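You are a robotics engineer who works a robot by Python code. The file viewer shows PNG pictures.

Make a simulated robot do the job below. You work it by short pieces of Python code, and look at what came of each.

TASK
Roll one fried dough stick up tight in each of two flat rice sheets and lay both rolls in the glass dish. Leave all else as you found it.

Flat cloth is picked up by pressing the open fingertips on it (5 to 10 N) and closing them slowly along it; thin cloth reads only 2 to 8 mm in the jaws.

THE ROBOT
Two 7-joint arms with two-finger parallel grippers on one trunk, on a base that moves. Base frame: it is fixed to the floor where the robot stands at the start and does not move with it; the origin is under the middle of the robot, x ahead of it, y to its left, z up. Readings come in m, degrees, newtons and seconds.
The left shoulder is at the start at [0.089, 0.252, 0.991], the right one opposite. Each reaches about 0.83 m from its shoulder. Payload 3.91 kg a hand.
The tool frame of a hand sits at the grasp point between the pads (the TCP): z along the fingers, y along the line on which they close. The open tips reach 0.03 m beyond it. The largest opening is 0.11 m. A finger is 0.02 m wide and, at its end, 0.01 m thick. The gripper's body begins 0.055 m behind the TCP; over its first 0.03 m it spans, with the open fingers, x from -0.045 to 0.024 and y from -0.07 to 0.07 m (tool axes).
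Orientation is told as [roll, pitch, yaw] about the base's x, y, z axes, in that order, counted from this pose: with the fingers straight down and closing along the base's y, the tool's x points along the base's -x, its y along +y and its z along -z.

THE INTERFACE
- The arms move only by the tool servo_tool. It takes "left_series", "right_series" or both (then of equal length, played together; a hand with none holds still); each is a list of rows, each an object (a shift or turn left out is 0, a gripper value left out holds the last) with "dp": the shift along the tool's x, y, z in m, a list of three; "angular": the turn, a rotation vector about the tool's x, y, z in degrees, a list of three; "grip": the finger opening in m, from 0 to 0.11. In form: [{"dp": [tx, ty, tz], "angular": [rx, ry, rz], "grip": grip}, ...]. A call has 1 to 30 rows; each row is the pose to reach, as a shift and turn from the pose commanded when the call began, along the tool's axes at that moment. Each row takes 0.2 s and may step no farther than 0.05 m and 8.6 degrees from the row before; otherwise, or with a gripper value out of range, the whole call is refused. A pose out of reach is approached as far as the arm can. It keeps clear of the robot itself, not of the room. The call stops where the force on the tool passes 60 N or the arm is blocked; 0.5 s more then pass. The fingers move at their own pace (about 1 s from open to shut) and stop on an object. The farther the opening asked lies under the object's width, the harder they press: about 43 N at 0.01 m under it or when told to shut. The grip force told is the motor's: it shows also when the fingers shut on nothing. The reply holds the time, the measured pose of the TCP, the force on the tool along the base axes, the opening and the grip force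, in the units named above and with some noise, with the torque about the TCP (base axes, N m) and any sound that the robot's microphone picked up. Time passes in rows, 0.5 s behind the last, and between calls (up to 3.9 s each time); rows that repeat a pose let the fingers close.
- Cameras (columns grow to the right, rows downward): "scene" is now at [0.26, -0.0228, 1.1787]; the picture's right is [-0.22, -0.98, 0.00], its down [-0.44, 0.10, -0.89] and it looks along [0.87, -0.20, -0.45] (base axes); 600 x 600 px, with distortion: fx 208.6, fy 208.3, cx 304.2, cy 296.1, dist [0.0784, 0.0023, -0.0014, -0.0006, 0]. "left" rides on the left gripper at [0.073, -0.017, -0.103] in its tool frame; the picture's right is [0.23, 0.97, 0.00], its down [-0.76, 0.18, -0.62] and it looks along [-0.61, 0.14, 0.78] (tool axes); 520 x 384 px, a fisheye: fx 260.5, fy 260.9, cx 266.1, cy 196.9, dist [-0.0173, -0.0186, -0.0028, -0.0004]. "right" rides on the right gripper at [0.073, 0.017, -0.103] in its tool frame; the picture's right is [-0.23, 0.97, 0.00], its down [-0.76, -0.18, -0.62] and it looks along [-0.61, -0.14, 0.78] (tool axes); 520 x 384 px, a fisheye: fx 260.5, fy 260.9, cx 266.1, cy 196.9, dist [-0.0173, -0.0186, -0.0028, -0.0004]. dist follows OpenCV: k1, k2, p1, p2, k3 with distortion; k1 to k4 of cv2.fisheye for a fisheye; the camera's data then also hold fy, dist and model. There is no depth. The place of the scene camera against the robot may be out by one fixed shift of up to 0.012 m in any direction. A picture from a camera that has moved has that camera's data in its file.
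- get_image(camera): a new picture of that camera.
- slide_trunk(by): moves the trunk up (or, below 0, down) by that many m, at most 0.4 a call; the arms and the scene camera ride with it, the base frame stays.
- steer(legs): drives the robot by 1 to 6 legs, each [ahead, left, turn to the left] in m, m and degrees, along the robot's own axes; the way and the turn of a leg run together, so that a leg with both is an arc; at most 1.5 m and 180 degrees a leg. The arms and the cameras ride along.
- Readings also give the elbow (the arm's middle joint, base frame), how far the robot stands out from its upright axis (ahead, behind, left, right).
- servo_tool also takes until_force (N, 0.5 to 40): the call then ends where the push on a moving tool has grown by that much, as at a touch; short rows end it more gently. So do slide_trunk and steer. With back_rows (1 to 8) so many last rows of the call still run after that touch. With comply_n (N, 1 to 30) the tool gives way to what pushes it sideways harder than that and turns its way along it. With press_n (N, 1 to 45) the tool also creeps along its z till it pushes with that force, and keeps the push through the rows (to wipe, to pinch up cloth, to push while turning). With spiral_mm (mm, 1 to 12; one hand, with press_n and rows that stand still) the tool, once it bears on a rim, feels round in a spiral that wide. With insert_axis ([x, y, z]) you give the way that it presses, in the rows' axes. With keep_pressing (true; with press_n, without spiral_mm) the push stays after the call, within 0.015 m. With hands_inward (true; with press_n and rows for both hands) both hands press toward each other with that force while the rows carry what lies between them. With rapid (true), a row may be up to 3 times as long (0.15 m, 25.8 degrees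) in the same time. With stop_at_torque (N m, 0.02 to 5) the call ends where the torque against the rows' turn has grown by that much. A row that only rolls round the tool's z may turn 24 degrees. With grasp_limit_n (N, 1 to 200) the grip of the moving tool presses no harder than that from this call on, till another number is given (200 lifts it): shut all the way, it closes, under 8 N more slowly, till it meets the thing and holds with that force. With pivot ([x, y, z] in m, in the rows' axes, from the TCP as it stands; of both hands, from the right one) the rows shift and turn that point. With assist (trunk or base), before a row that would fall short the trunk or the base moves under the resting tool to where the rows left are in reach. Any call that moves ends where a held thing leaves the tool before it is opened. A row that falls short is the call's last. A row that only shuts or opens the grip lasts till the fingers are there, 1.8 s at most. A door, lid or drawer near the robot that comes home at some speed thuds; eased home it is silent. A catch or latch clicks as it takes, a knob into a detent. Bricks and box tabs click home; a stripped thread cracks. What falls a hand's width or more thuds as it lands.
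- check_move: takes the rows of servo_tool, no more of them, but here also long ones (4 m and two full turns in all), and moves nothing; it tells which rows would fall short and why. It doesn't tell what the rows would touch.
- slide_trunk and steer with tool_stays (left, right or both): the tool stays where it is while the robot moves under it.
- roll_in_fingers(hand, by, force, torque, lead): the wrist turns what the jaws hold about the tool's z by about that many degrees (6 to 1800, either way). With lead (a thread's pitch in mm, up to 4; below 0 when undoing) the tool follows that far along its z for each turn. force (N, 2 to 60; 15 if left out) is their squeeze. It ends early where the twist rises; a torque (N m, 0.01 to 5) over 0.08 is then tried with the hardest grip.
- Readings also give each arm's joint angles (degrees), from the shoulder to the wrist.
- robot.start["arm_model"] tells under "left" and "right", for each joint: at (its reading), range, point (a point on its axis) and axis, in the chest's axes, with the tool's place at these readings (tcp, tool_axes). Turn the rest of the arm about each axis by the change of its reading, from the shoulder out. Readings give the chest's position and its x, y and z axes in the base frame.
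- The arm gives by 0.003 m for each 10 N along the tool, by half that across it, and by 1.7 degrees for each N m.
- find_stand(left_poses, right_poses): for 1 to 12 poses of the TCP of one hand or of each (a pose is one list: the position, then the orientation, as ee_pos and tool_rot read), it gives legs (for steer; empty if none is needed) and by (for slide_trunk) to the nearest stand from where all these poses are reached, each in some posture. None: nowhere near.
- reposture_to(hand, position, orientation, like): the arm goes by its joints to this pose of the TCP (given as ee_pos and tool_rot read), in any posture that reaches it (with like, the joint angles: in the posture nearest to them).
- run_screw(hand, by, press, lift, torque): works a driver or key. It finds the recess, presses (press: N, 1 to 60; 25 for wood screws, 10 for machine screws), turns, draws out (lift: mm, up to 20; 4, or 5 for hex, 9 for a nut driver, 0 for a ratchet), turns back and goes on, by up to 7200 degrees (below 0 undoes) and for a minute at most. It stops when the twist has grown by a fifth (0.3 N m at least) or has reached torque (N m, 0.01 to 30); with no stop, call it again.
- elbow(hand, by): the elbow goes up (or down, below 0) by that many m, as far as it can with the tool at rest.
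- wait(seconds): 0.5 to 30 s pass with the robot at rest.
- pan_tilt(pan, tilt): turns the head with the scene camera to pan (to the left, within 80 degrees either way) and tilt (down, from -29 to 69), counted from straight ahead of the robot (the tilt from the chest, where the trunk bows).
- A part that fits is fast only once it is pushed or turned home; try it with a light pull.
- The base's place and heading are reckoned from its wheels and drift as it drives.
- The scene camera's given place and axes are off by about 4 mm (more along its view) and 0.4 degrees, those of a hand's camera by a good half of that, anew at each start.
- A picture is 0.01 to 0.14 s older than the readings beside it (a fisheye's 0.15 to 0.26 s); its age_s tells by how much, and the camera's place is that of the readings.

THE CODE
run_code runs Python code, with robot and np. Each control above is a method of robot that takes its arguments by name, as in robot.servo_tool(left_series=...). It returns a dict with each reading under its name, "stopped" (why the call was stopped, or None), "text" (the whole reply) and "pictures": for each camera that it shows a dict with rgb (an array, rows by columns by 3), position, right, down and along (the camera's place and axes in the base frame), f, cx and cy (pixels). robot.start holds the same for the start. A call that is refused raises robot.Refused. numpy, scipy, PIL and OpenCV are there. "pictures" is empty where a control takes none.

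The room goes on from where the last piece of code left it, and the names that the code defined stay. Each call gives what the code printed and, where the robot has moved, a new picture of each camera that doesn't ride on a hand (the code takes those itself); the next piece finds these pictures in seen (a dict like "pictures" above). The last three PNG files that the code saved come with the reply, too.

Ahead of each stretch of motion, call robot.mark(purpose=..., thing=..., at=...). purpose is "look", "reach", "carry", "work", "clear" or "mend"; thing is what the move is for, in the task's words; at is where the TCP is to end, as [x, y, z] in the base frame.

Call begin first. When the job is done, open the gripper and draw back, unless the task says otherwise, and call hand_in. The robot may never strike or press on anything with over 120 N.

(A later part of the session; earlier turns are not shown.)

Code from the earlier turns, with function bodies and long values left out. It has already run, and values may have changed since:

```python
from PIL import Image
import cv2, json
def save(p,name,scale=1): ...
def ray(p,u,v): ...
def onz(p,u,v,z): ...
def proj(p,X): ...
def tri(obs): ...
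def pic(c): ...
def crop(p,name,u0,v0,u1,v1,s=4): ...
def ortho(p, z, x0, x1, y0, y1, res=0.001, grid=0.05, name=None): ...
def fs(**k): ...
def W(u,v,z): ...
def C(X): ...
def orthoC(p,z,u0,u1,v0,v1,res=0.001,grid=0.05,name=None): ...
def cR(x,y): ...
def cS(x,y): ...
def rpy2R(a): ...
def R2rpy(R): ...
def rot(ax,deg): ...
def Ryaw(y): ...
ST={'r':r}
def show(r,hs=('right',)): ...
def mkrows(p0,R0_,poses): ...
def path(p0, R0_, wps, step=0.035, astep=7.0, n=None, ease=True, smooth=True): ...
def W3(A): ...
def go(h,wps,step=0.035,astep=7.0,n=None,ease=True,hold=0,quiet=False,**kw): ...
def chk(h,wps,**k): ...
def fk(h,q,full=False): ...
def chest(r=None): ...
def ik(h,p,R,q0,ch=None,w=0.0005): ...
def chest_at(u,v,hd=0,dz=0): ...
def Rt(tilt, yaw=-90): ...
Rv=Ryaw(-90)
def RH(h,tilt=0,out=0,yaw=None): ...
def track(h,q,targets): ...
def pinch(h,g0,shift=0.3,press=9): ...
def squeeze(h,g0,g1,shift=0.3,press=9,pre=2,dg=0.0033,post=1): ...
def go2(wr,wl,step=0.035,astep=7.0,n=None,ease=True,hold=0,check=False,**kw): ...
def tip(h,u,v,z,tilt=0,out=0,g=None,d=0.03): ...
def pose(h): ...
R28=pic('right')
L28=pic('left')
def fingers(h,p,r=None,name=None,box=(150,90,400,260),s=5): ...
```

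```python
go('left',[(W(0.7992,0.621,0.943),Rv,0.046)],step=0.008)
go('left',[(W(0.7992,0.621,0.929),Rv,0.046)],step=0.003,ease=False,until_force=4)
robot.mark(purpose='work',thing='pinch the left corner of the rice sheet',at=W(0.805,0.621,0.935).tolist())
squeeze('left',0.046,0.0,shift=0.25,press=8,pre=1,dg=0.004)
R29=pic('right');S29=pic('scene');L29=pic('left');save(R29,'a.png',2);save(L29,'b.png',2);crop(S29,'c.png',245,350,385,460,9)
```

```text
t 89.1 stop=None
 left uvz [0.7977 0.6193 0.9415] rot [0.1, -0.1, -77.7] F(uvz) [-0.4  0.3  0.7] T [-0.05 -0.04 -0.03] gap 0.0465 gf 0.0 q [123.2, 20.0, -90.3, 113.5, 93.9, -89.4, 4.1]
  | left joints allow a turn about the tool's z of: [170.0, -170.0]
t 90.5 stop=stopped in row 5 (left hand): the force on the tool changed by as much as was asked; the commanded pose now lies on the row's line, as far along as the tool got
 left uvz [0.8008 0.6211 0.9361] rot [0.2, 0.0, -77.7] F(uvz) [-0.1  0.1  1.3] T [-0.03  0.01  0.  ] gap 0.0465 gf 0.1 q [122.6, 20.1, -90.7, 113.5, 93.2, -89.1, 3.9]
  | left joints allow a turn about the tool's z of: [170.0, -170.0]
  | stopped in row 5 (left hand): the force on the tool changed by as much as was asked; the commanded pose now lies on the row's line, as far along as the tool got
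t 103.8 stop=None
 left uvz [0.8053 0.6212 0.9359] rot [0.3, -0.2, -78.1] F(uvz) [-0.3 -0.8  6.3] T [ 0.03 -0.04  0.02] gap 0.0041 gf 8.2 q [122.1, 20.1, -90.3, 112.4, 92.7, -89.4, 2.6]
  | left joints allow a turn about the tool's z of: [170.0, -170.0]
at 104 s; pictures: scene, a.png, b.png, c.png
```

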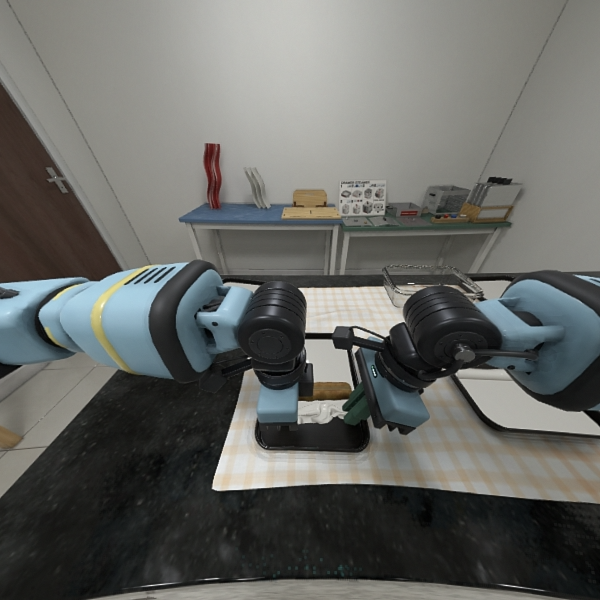

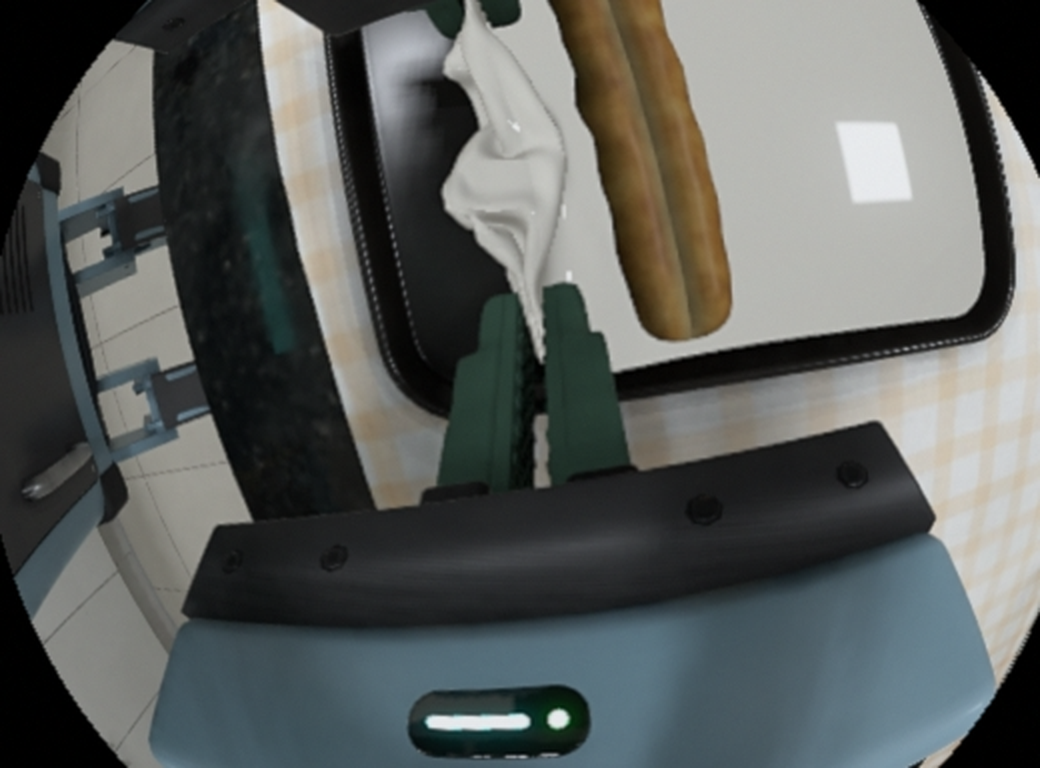

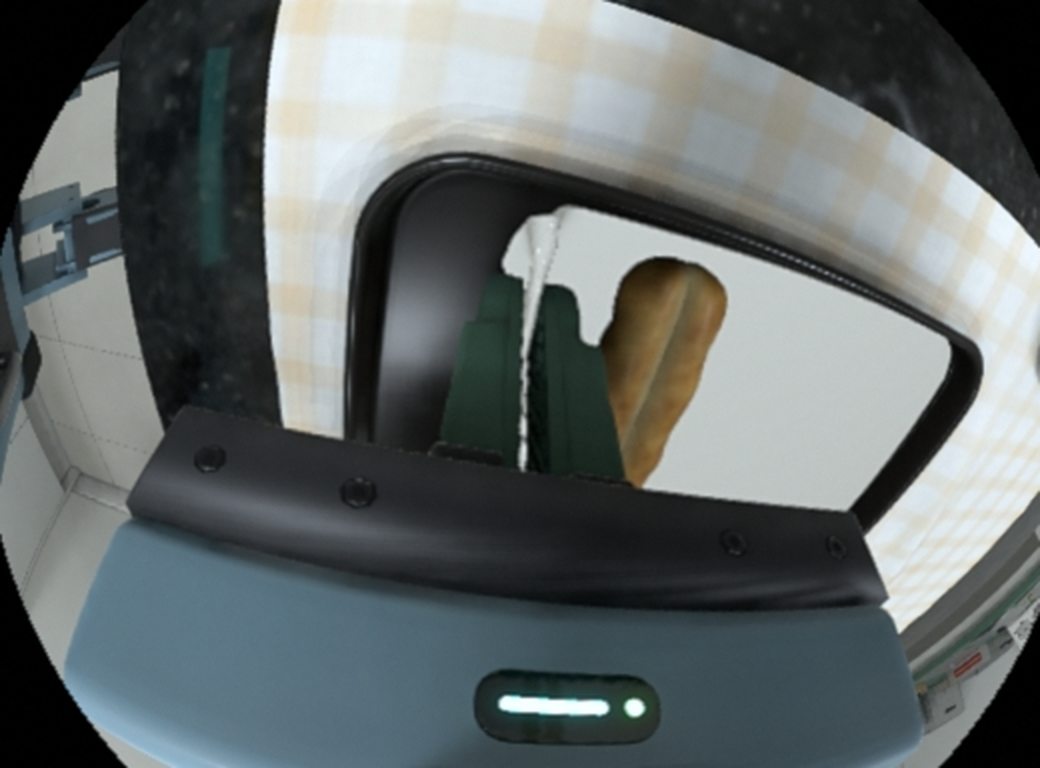

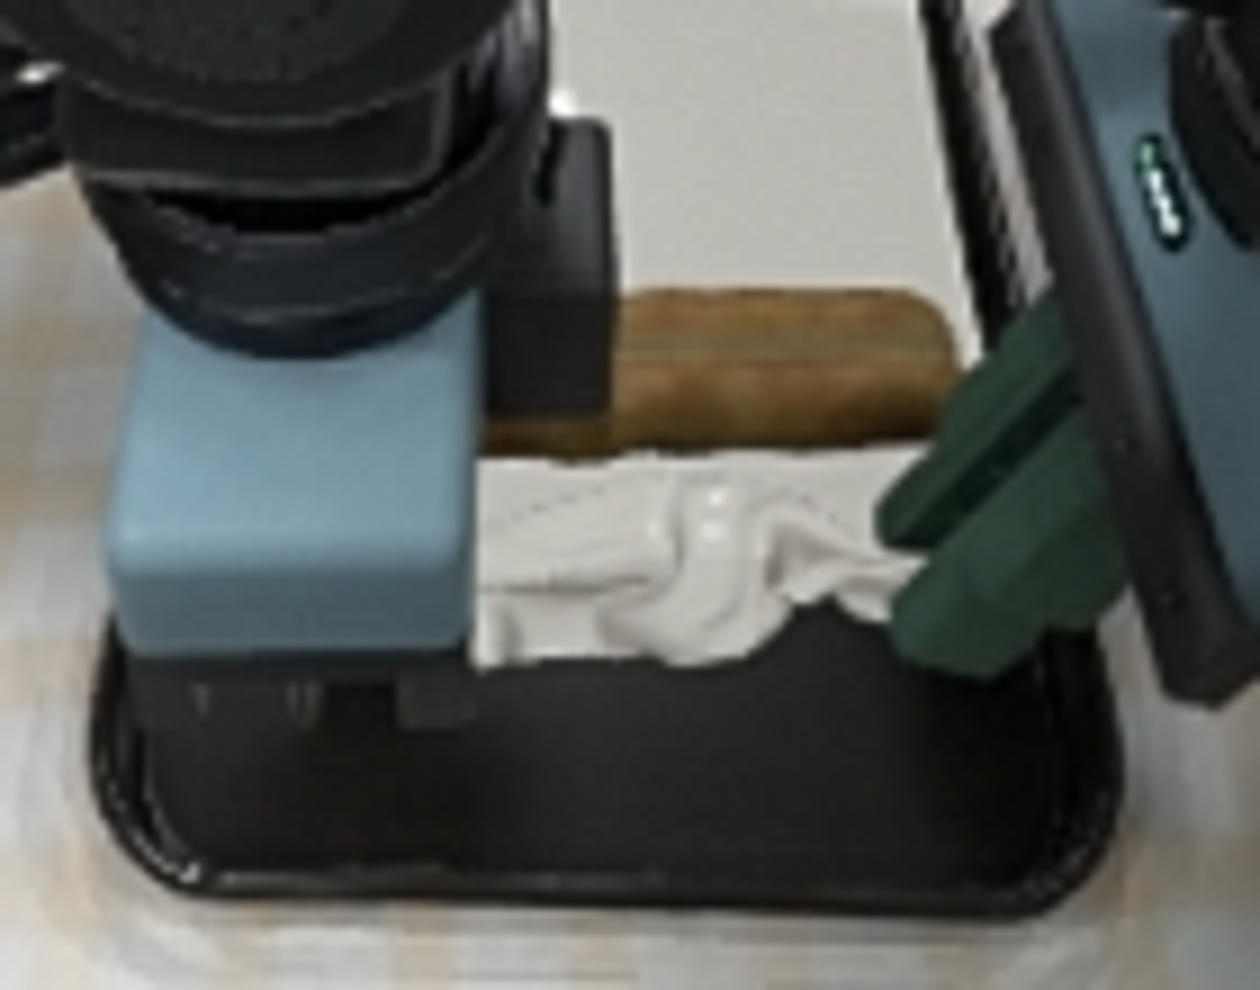

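```python
def snap(tag,box=(235,330,395,460)):
    global Rn,Ln,Sn
    Rn=pic('right');Ln=pic('left');Sn=pic('scene');PIC[tag]=(Rn,Ln,Sn,ST['r'])
    save(Rn,'a.png',2);save(Ln,'b.png',2);crop(Sn,'c.png',*box,8)
PIC={}
robot.mark(purpose='work',thing='fold the rice sheet over the dough stick',at=W(0.905,0.572,0.965).tolist())
go2([tip('right',0.812,0.513,0.925,0,19),tip('right',0.83,0.512,0.94,0,15),tip('right',0.855,0.512,0.945,0,15)],
    [tip('left',0.812,0.627,0.923,0,2),tip('left',0.83,0.632,0.94,0,6),tip('left',0.855,0.632,0.945,0,6)],step=0.005)
snap(30)
```

```text
t 107.6 stop=None
 right uvz [0.855  0.507  0.9741] rot [-0.1, 15.4, -77.8] F(uvz) [0.1 0.9 0. ] T [ 0.02 -0.01 -0.02] gap 0.0057 gf 10.8 q [126.2, 36.2, -90.1, 111.3, -78.9, 77.1, -15.8]
 left uvz [0.8556 0.6342 0.9719] rot [-0.2, -5.7, -77.7] F(uvz) [-0.5 -1.9 -0.2] T [-0.03 -0.01 -0.01] gap 0.004 gf 8.2 q [122.7, 24.1, -85.2, 105.0, 95.8, -89.5, -8.0]
  | left joints allow a turn about the tool's z of: [160.0, -180.0]
  | right joints allow a turn about the tool's z of: [190.0, -150.0]
at 108 s; pictures: scene, a.png, b.png, c.png
```

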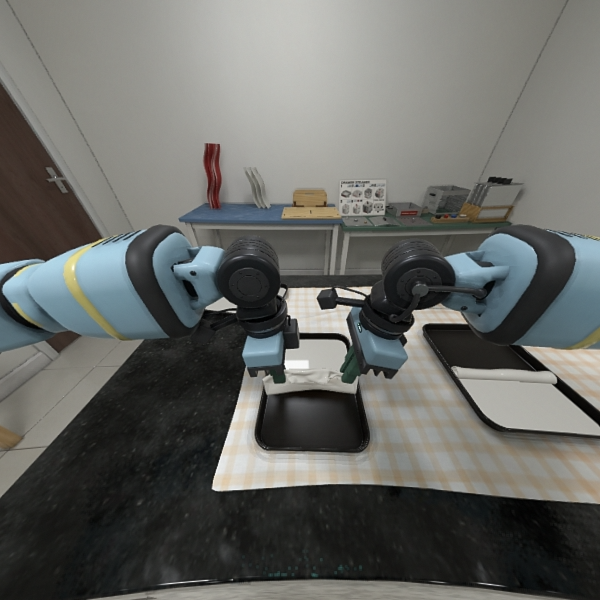

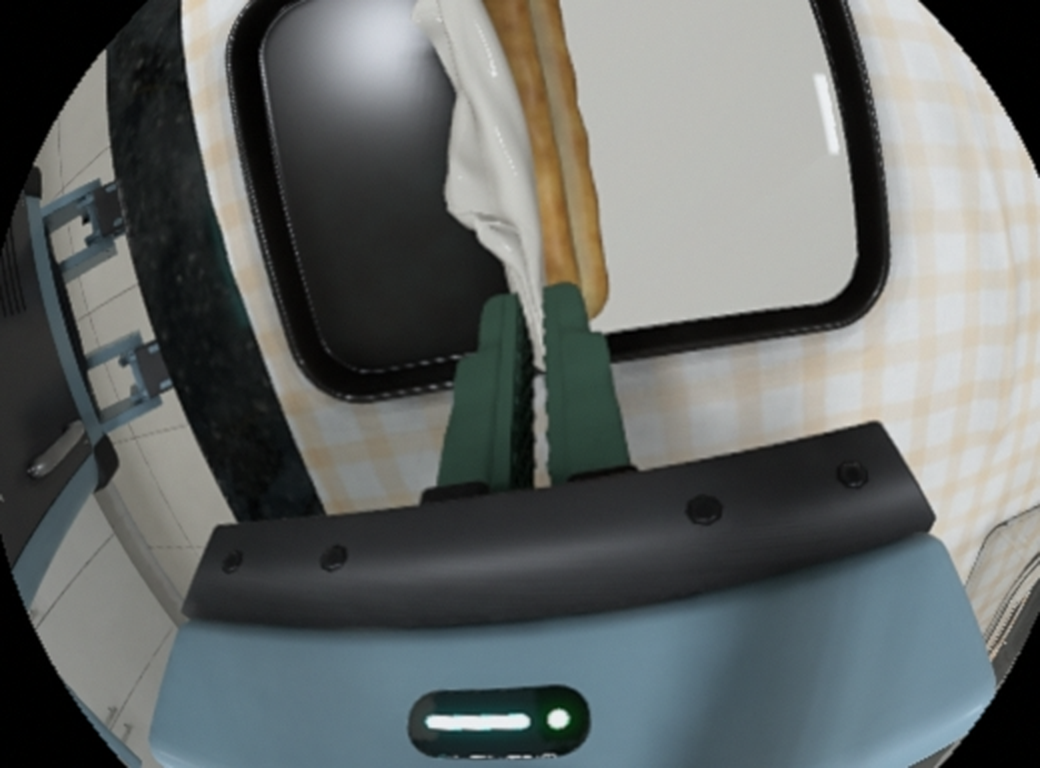

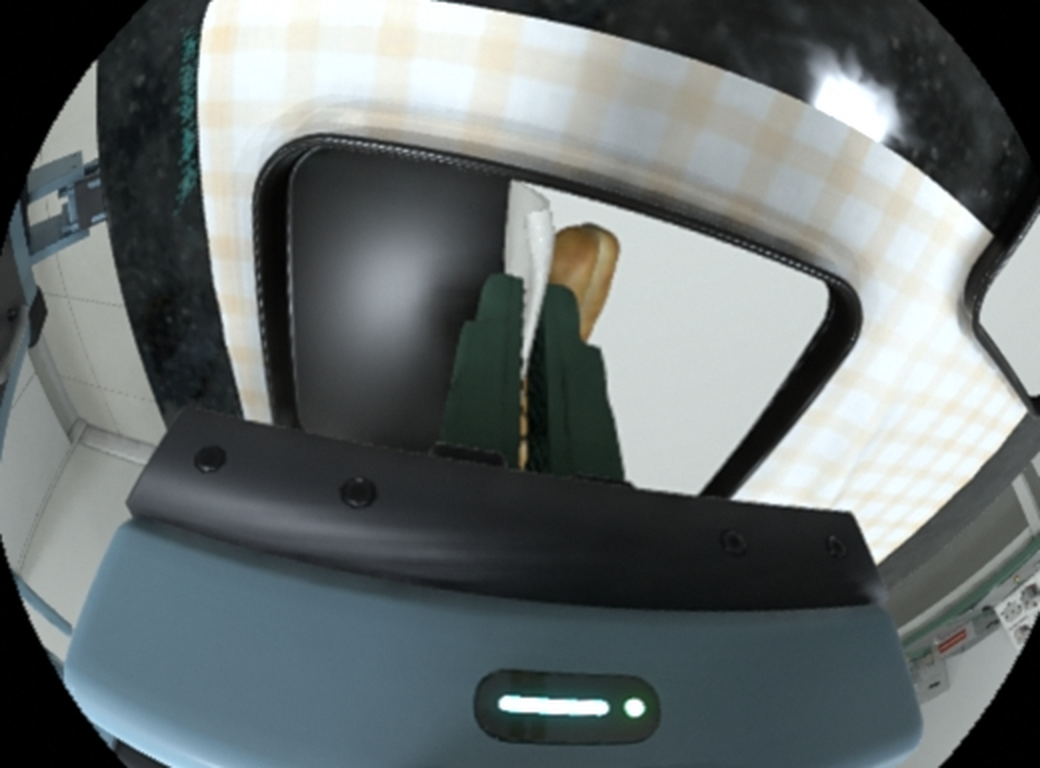

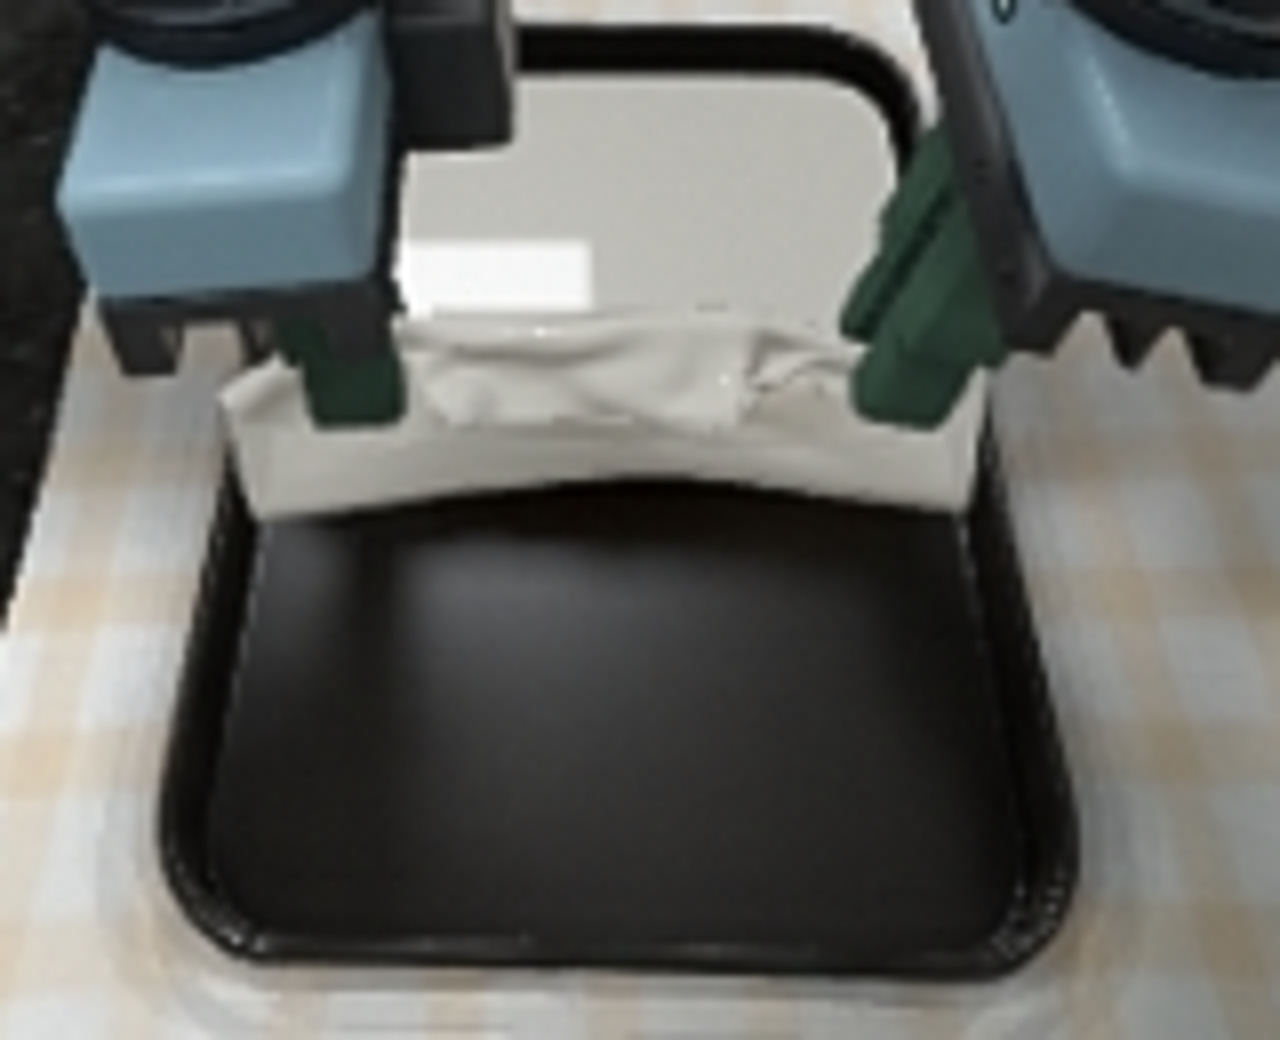

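```python
go2([tip('right',0.885,0.513,0.943,0,15),tip('right',0.912,0.513,0.936,0,15)],
    [tip('left',0.885,0.632,0.943,0,6),tip('left',0.912,0.632,0.936,0,6)],step=0.005)
snap(31,(235,310,395,440))
```

```text
t 110.9 stop=None
 right uvz [0.9112 0.502  0.9647] rot [-0.2, 14.9, -77.9] F(uvz) [-0.3  2.9 -0.3] T [0.1  0.02 0.02] gap 0.0057 gf 10.3 q [124.0, 32.5, -90.1, 98.5, -79.1, 78.4, -25.0]
 left uvz [0.9094 0.6361 0.9674] rot [-0.2, -5.7, -77.8] F(uvz) [ 0.4 -2.3  0. ] T [-0.04  0.01  0.01] gap 0.004 gf 7.5 q [121.8, 21.4, -85.9, 92.6, 94.8, -89.5, -17.9]
  | left joints allow a turn about the tool's z of: [150.0, -190.0]
  | right joints allow a turn about the tool's z of: [200.0, -140.0]
at 111 s; pictures: scene, a.png, b.png, c.png
```

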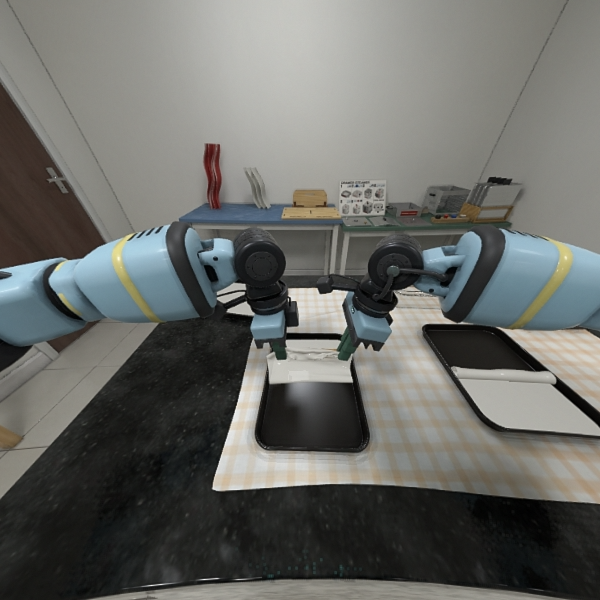

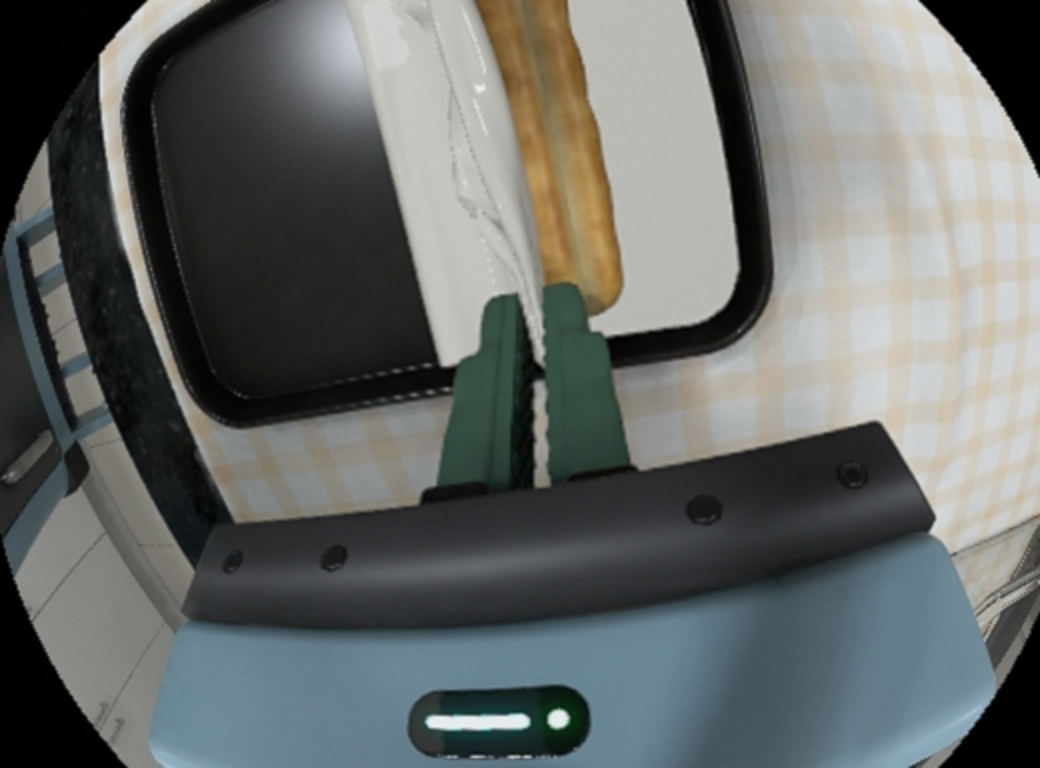

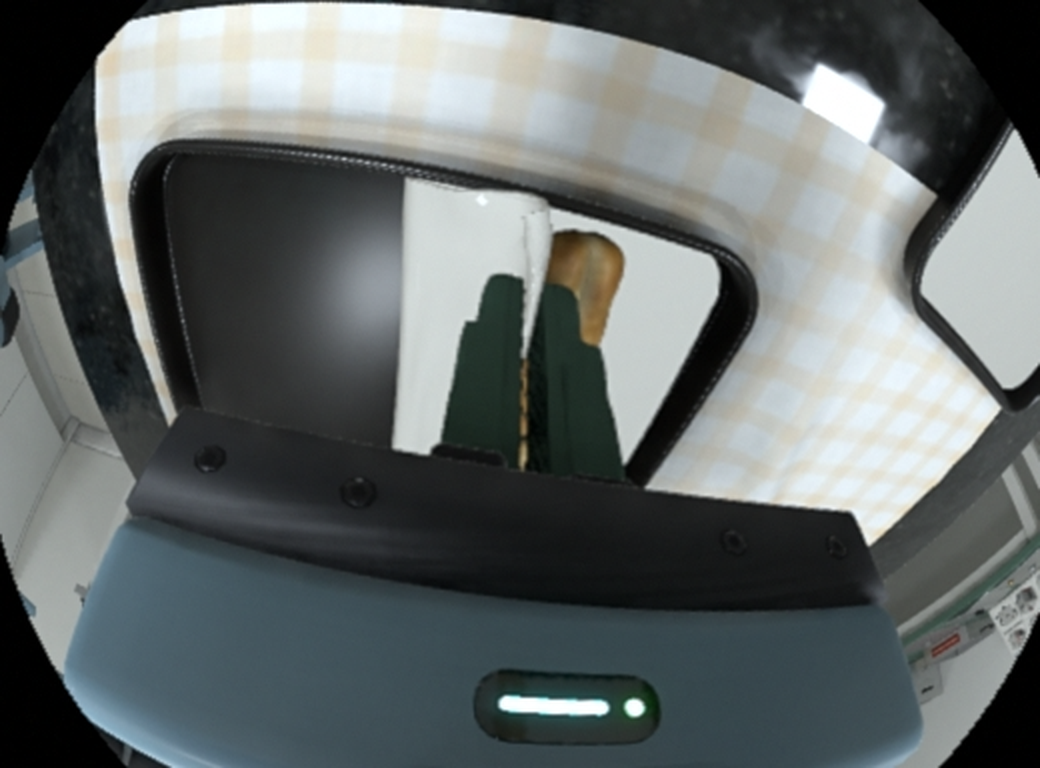

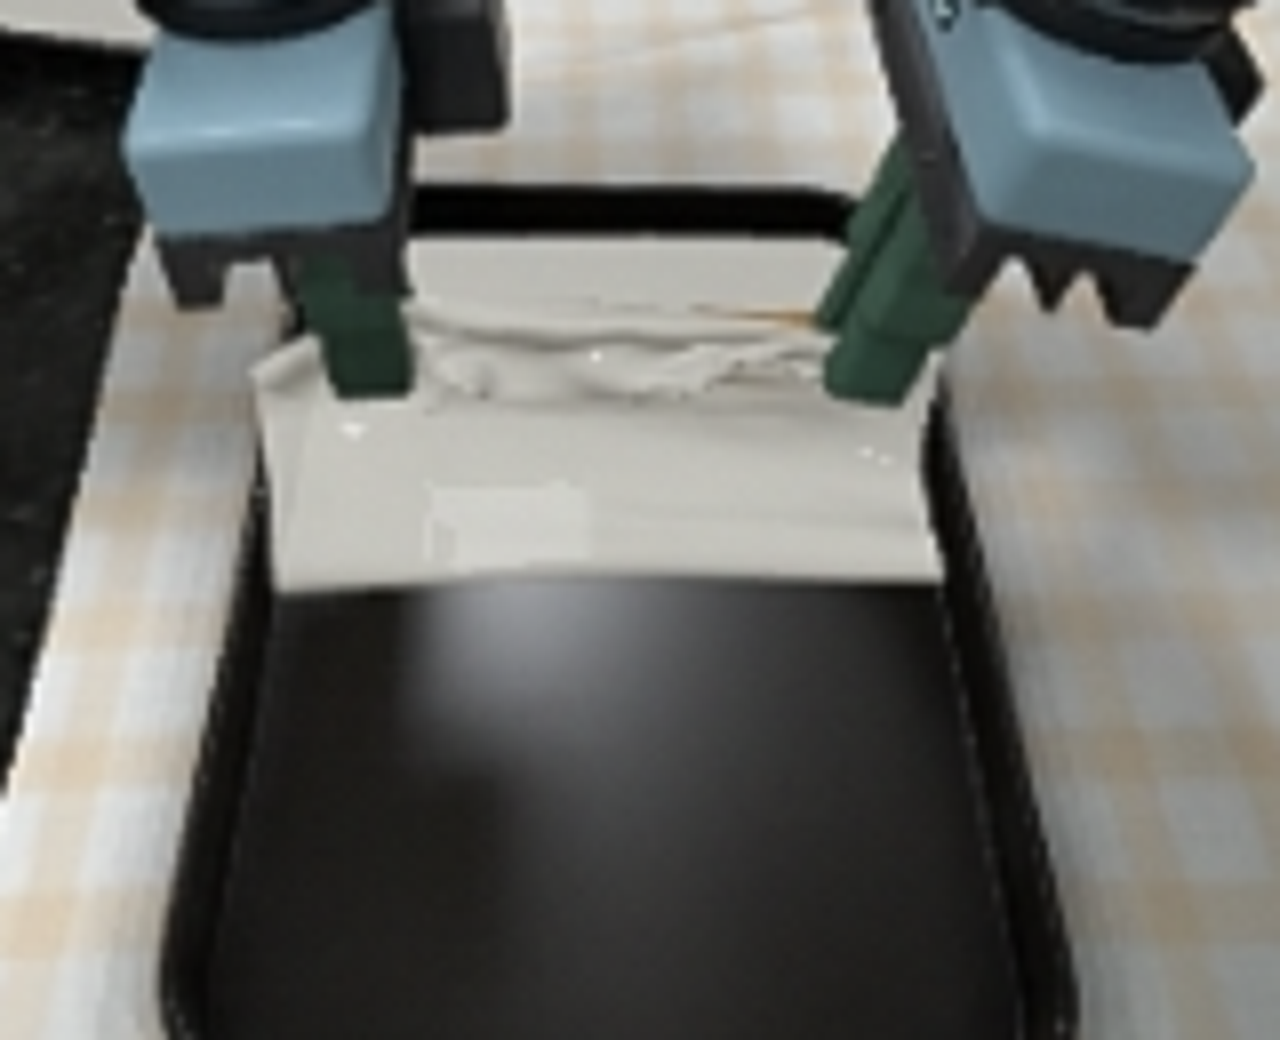

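```python
ims=[orthoC(p,0.917,0.82,1.02,0.47,0.67,0.0003,0.01) for p in (Ln,Rn)]
Image.fromarray(np.hstack(ims)).save('a.png')
```

```text
at 111 s; pictures: a.png
```

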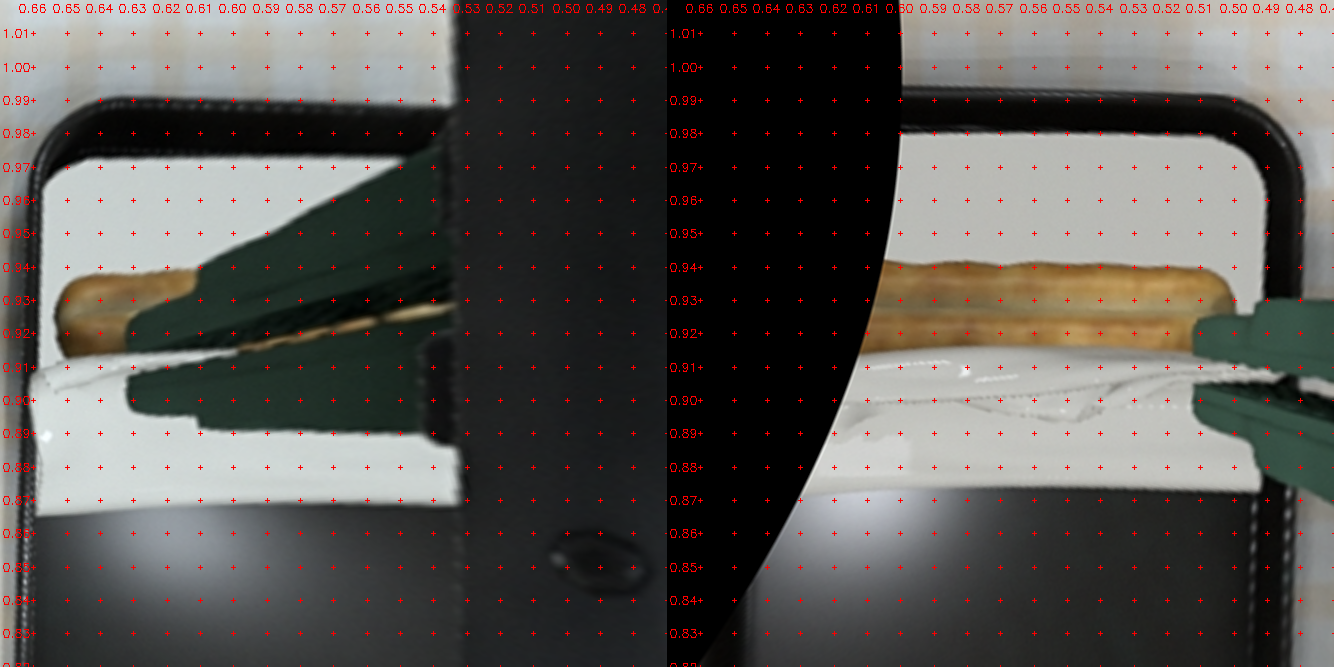

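```python
go2([tip('right',0.917,0.515,0.950,0,15),tip('right',0.945,0.516,0.951,0,15),tip('right',0.96,0.516,0.937,0,15),tip('right',0.960,0.516,0.914,0,15)],
    [tip('left',0.917,0.630,0.950,0,6),tip('left',0.945,0.629,0.951,0,6),tip('left',0.96,0.629,0.937,0,6),tip('left',0.960,0.629,0.913,0,6)],step=0.006)
snap(32,(235,300,395,430))
```

```text
t 114.8 stop=None
 right uvz [0.9585 0.5086 0.9428] rot [0.2, 14.8, -77.7] F(uvz) [0.9 0.1 0.4] T [-0.01  0.01  0.  ] gap 0.0057 gf 10.3 q [122.4, 27.0, -91.7, 85.8, -79.4, 77.2, -32.7]
 left uvz [0.9623 0.633  0.9437] rot [0.2, -6.3, -77.9] F(uvz) [ 0.7 -0.7  0.4] T [0.01 0.01 0.01] gap 0.0041 gf 7.4 q [119.6, 17.1, -86.8, 79.4, 92.6, -87.6, -27.0]
  | left joints allow a turn about the tool's z of: [140.0, -200.0]
  | right joints allow a turn about the tool's z of: [210.0, -140.0]
at 115 s; pictures: scene, a.png, b.png, c.png
```

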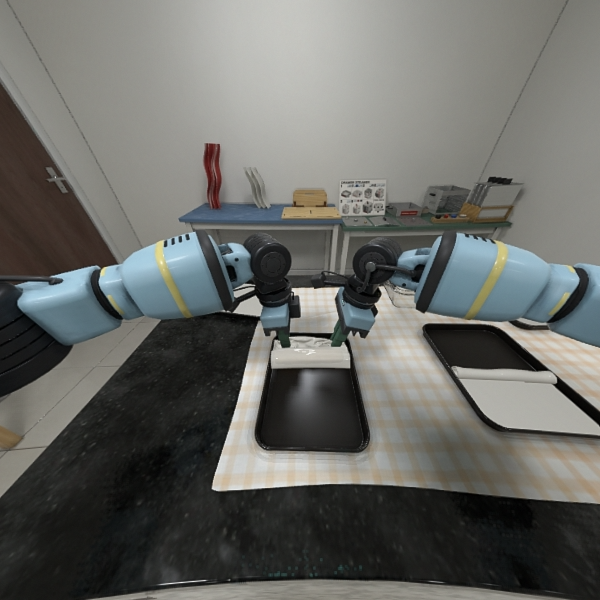

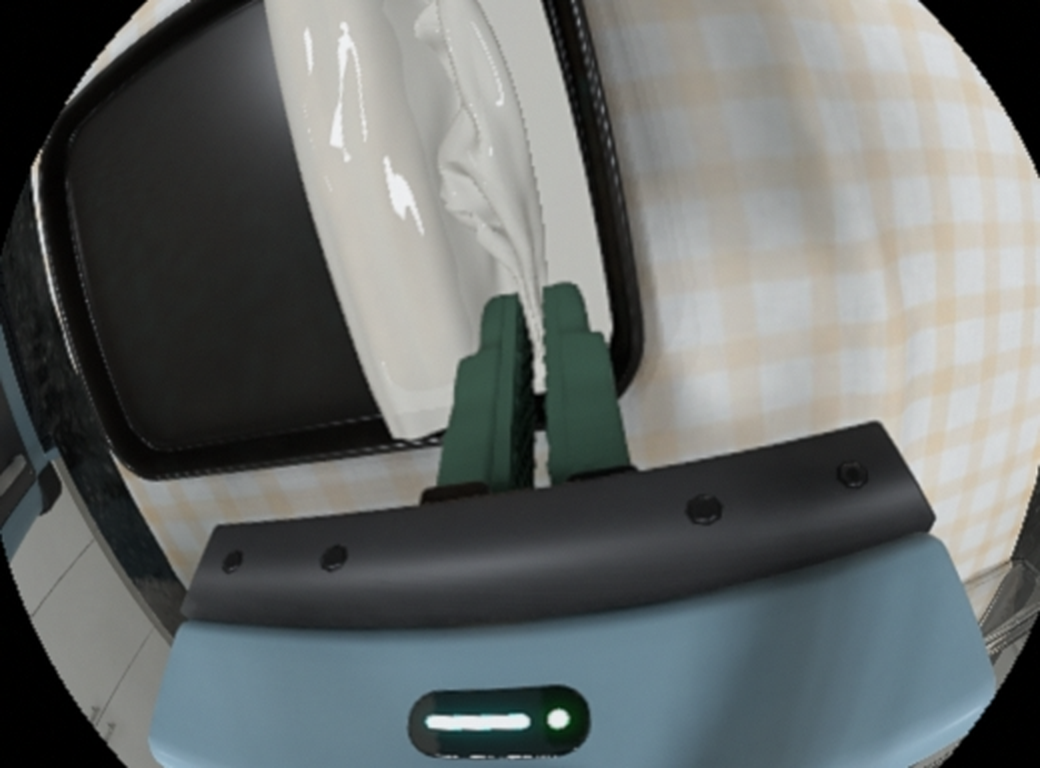

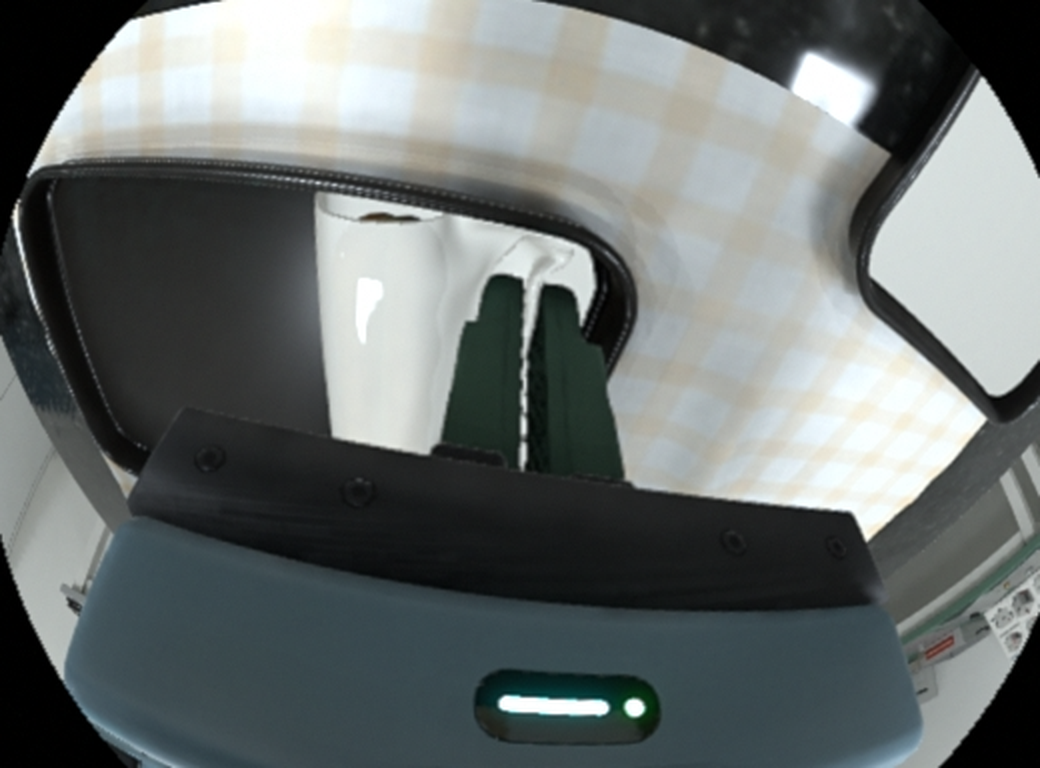

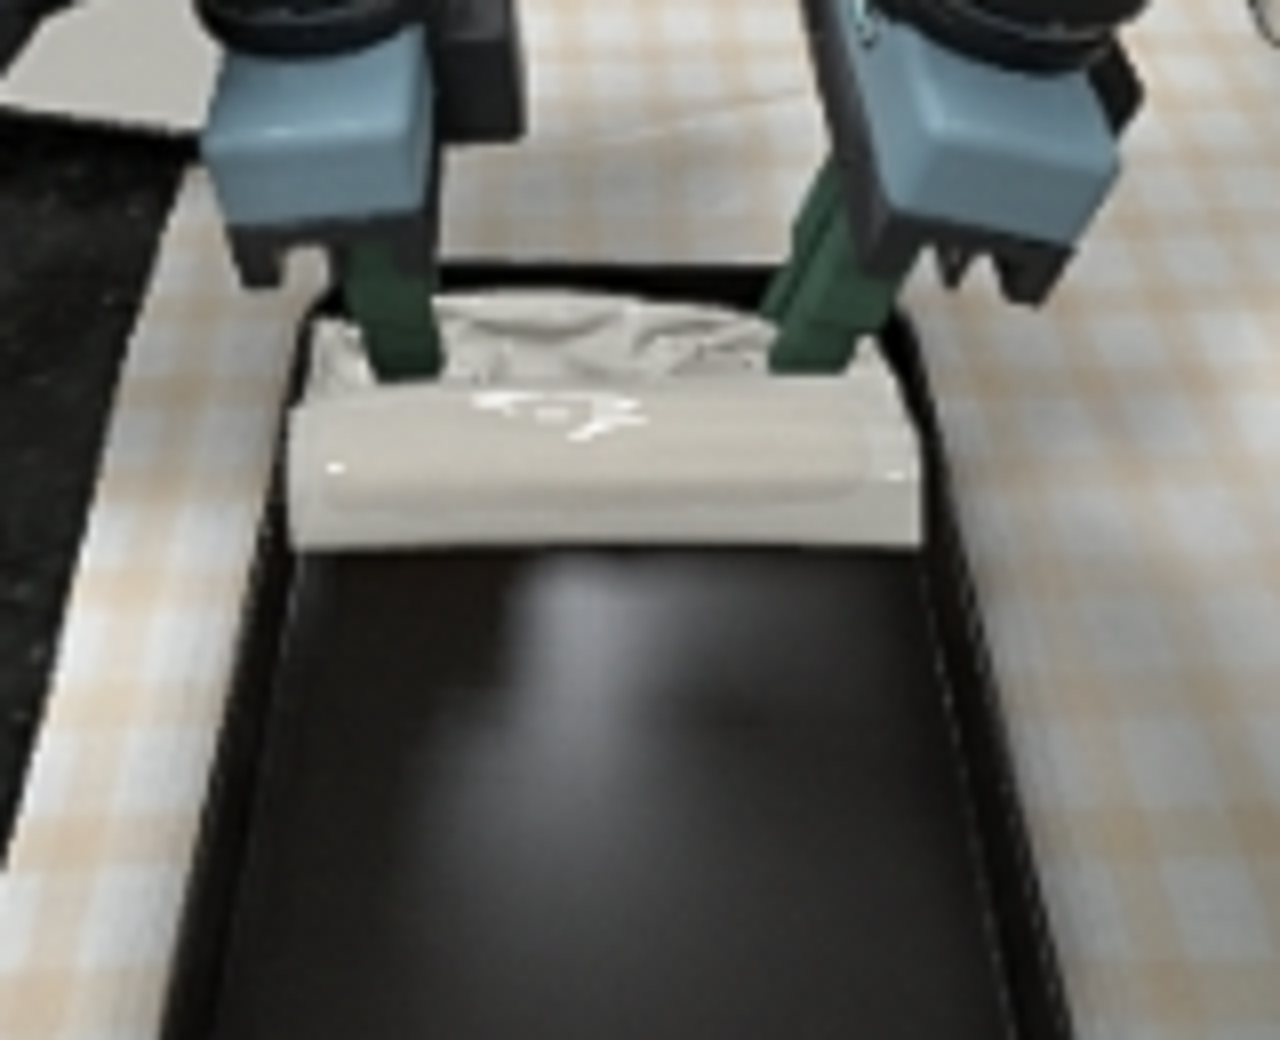

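```python
def ov(z=0.917,box=(0.82,1.02,0.47,0.67),name='a.png',res=0.0003):
    ims=[orthoC(p,z,*box,res,0.01) for p in (Ln,Rn)]
    Image.fromarray(np.hstack(ims)).save(name)
ov()
crop(Ln,'b.png',140,75,320,165,7)
```

```text
at 115 s; pictures: a.png, b.png
```

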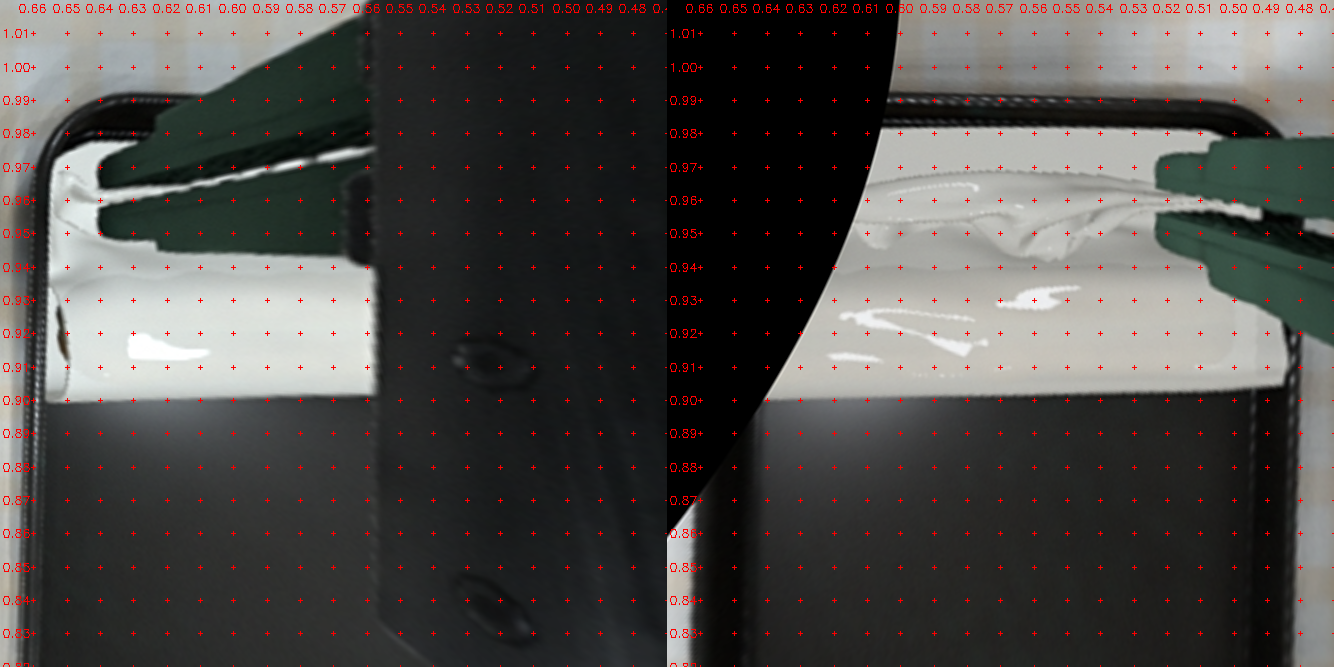

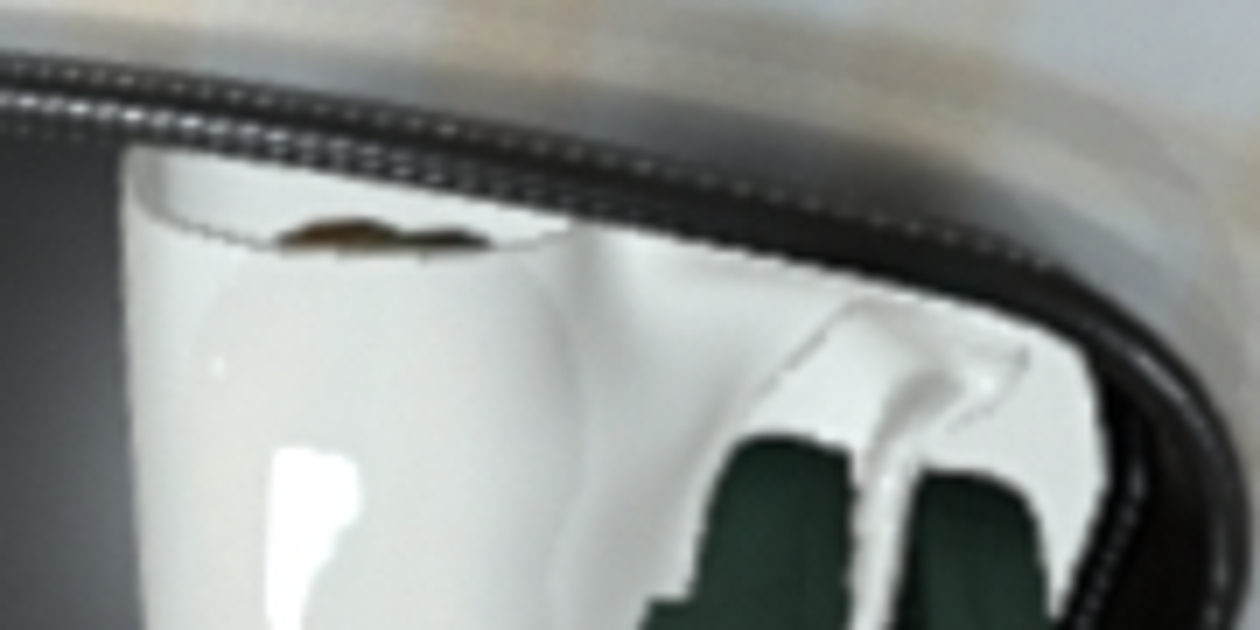

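```python
robot.mark(purpose='work',thing='tuck the rice sheet tight round the dough stick',at=W(0.942,0.572,0.942).tolist())
go2([tip('right',0.955,0.516,0.9125,0,15),tip('right',0.942,0.516,0.9125,0,15)],
    [tip('left',0.955,0.629,0.911,0,6),tip('left',0.942,0.629,0.911,0,6)],step=0.0035)
snap(33,(235,300,395,430));ov()
```

```text
t 116.7 stop=None
 right uvz [0.9445 0.5083 0.9422] rot [-0.1, 14.9, -77.8] F(uvz) [ 1.7 -0.5  1.2] T [-0.02 -0.01 -0.04] gap 0.0057 gf 10.8 q [122.4, 28.6, -91.7, 89.7, -79.6, 77.0, -30.2]
 left uvz [0.9412 0.6303 0.939 ] rot [-0.2, -5.9, -77.7] F(uvz) [1.  0.1 2. ] T [ 0.01 -0.05 -0.05] gap 0.004 gf 8.1 q [120.2, 18.3, -88.1, 84.5, 93.2, -87.1, -23.2]
  | left joints allow a turn about the tool's z of: [140.0, -190.0]
  | right joints allow a turn about the tool's z of: [230.0, -140.0]
at 117 s; pictures: scene, b.png, c.png, a.png
```

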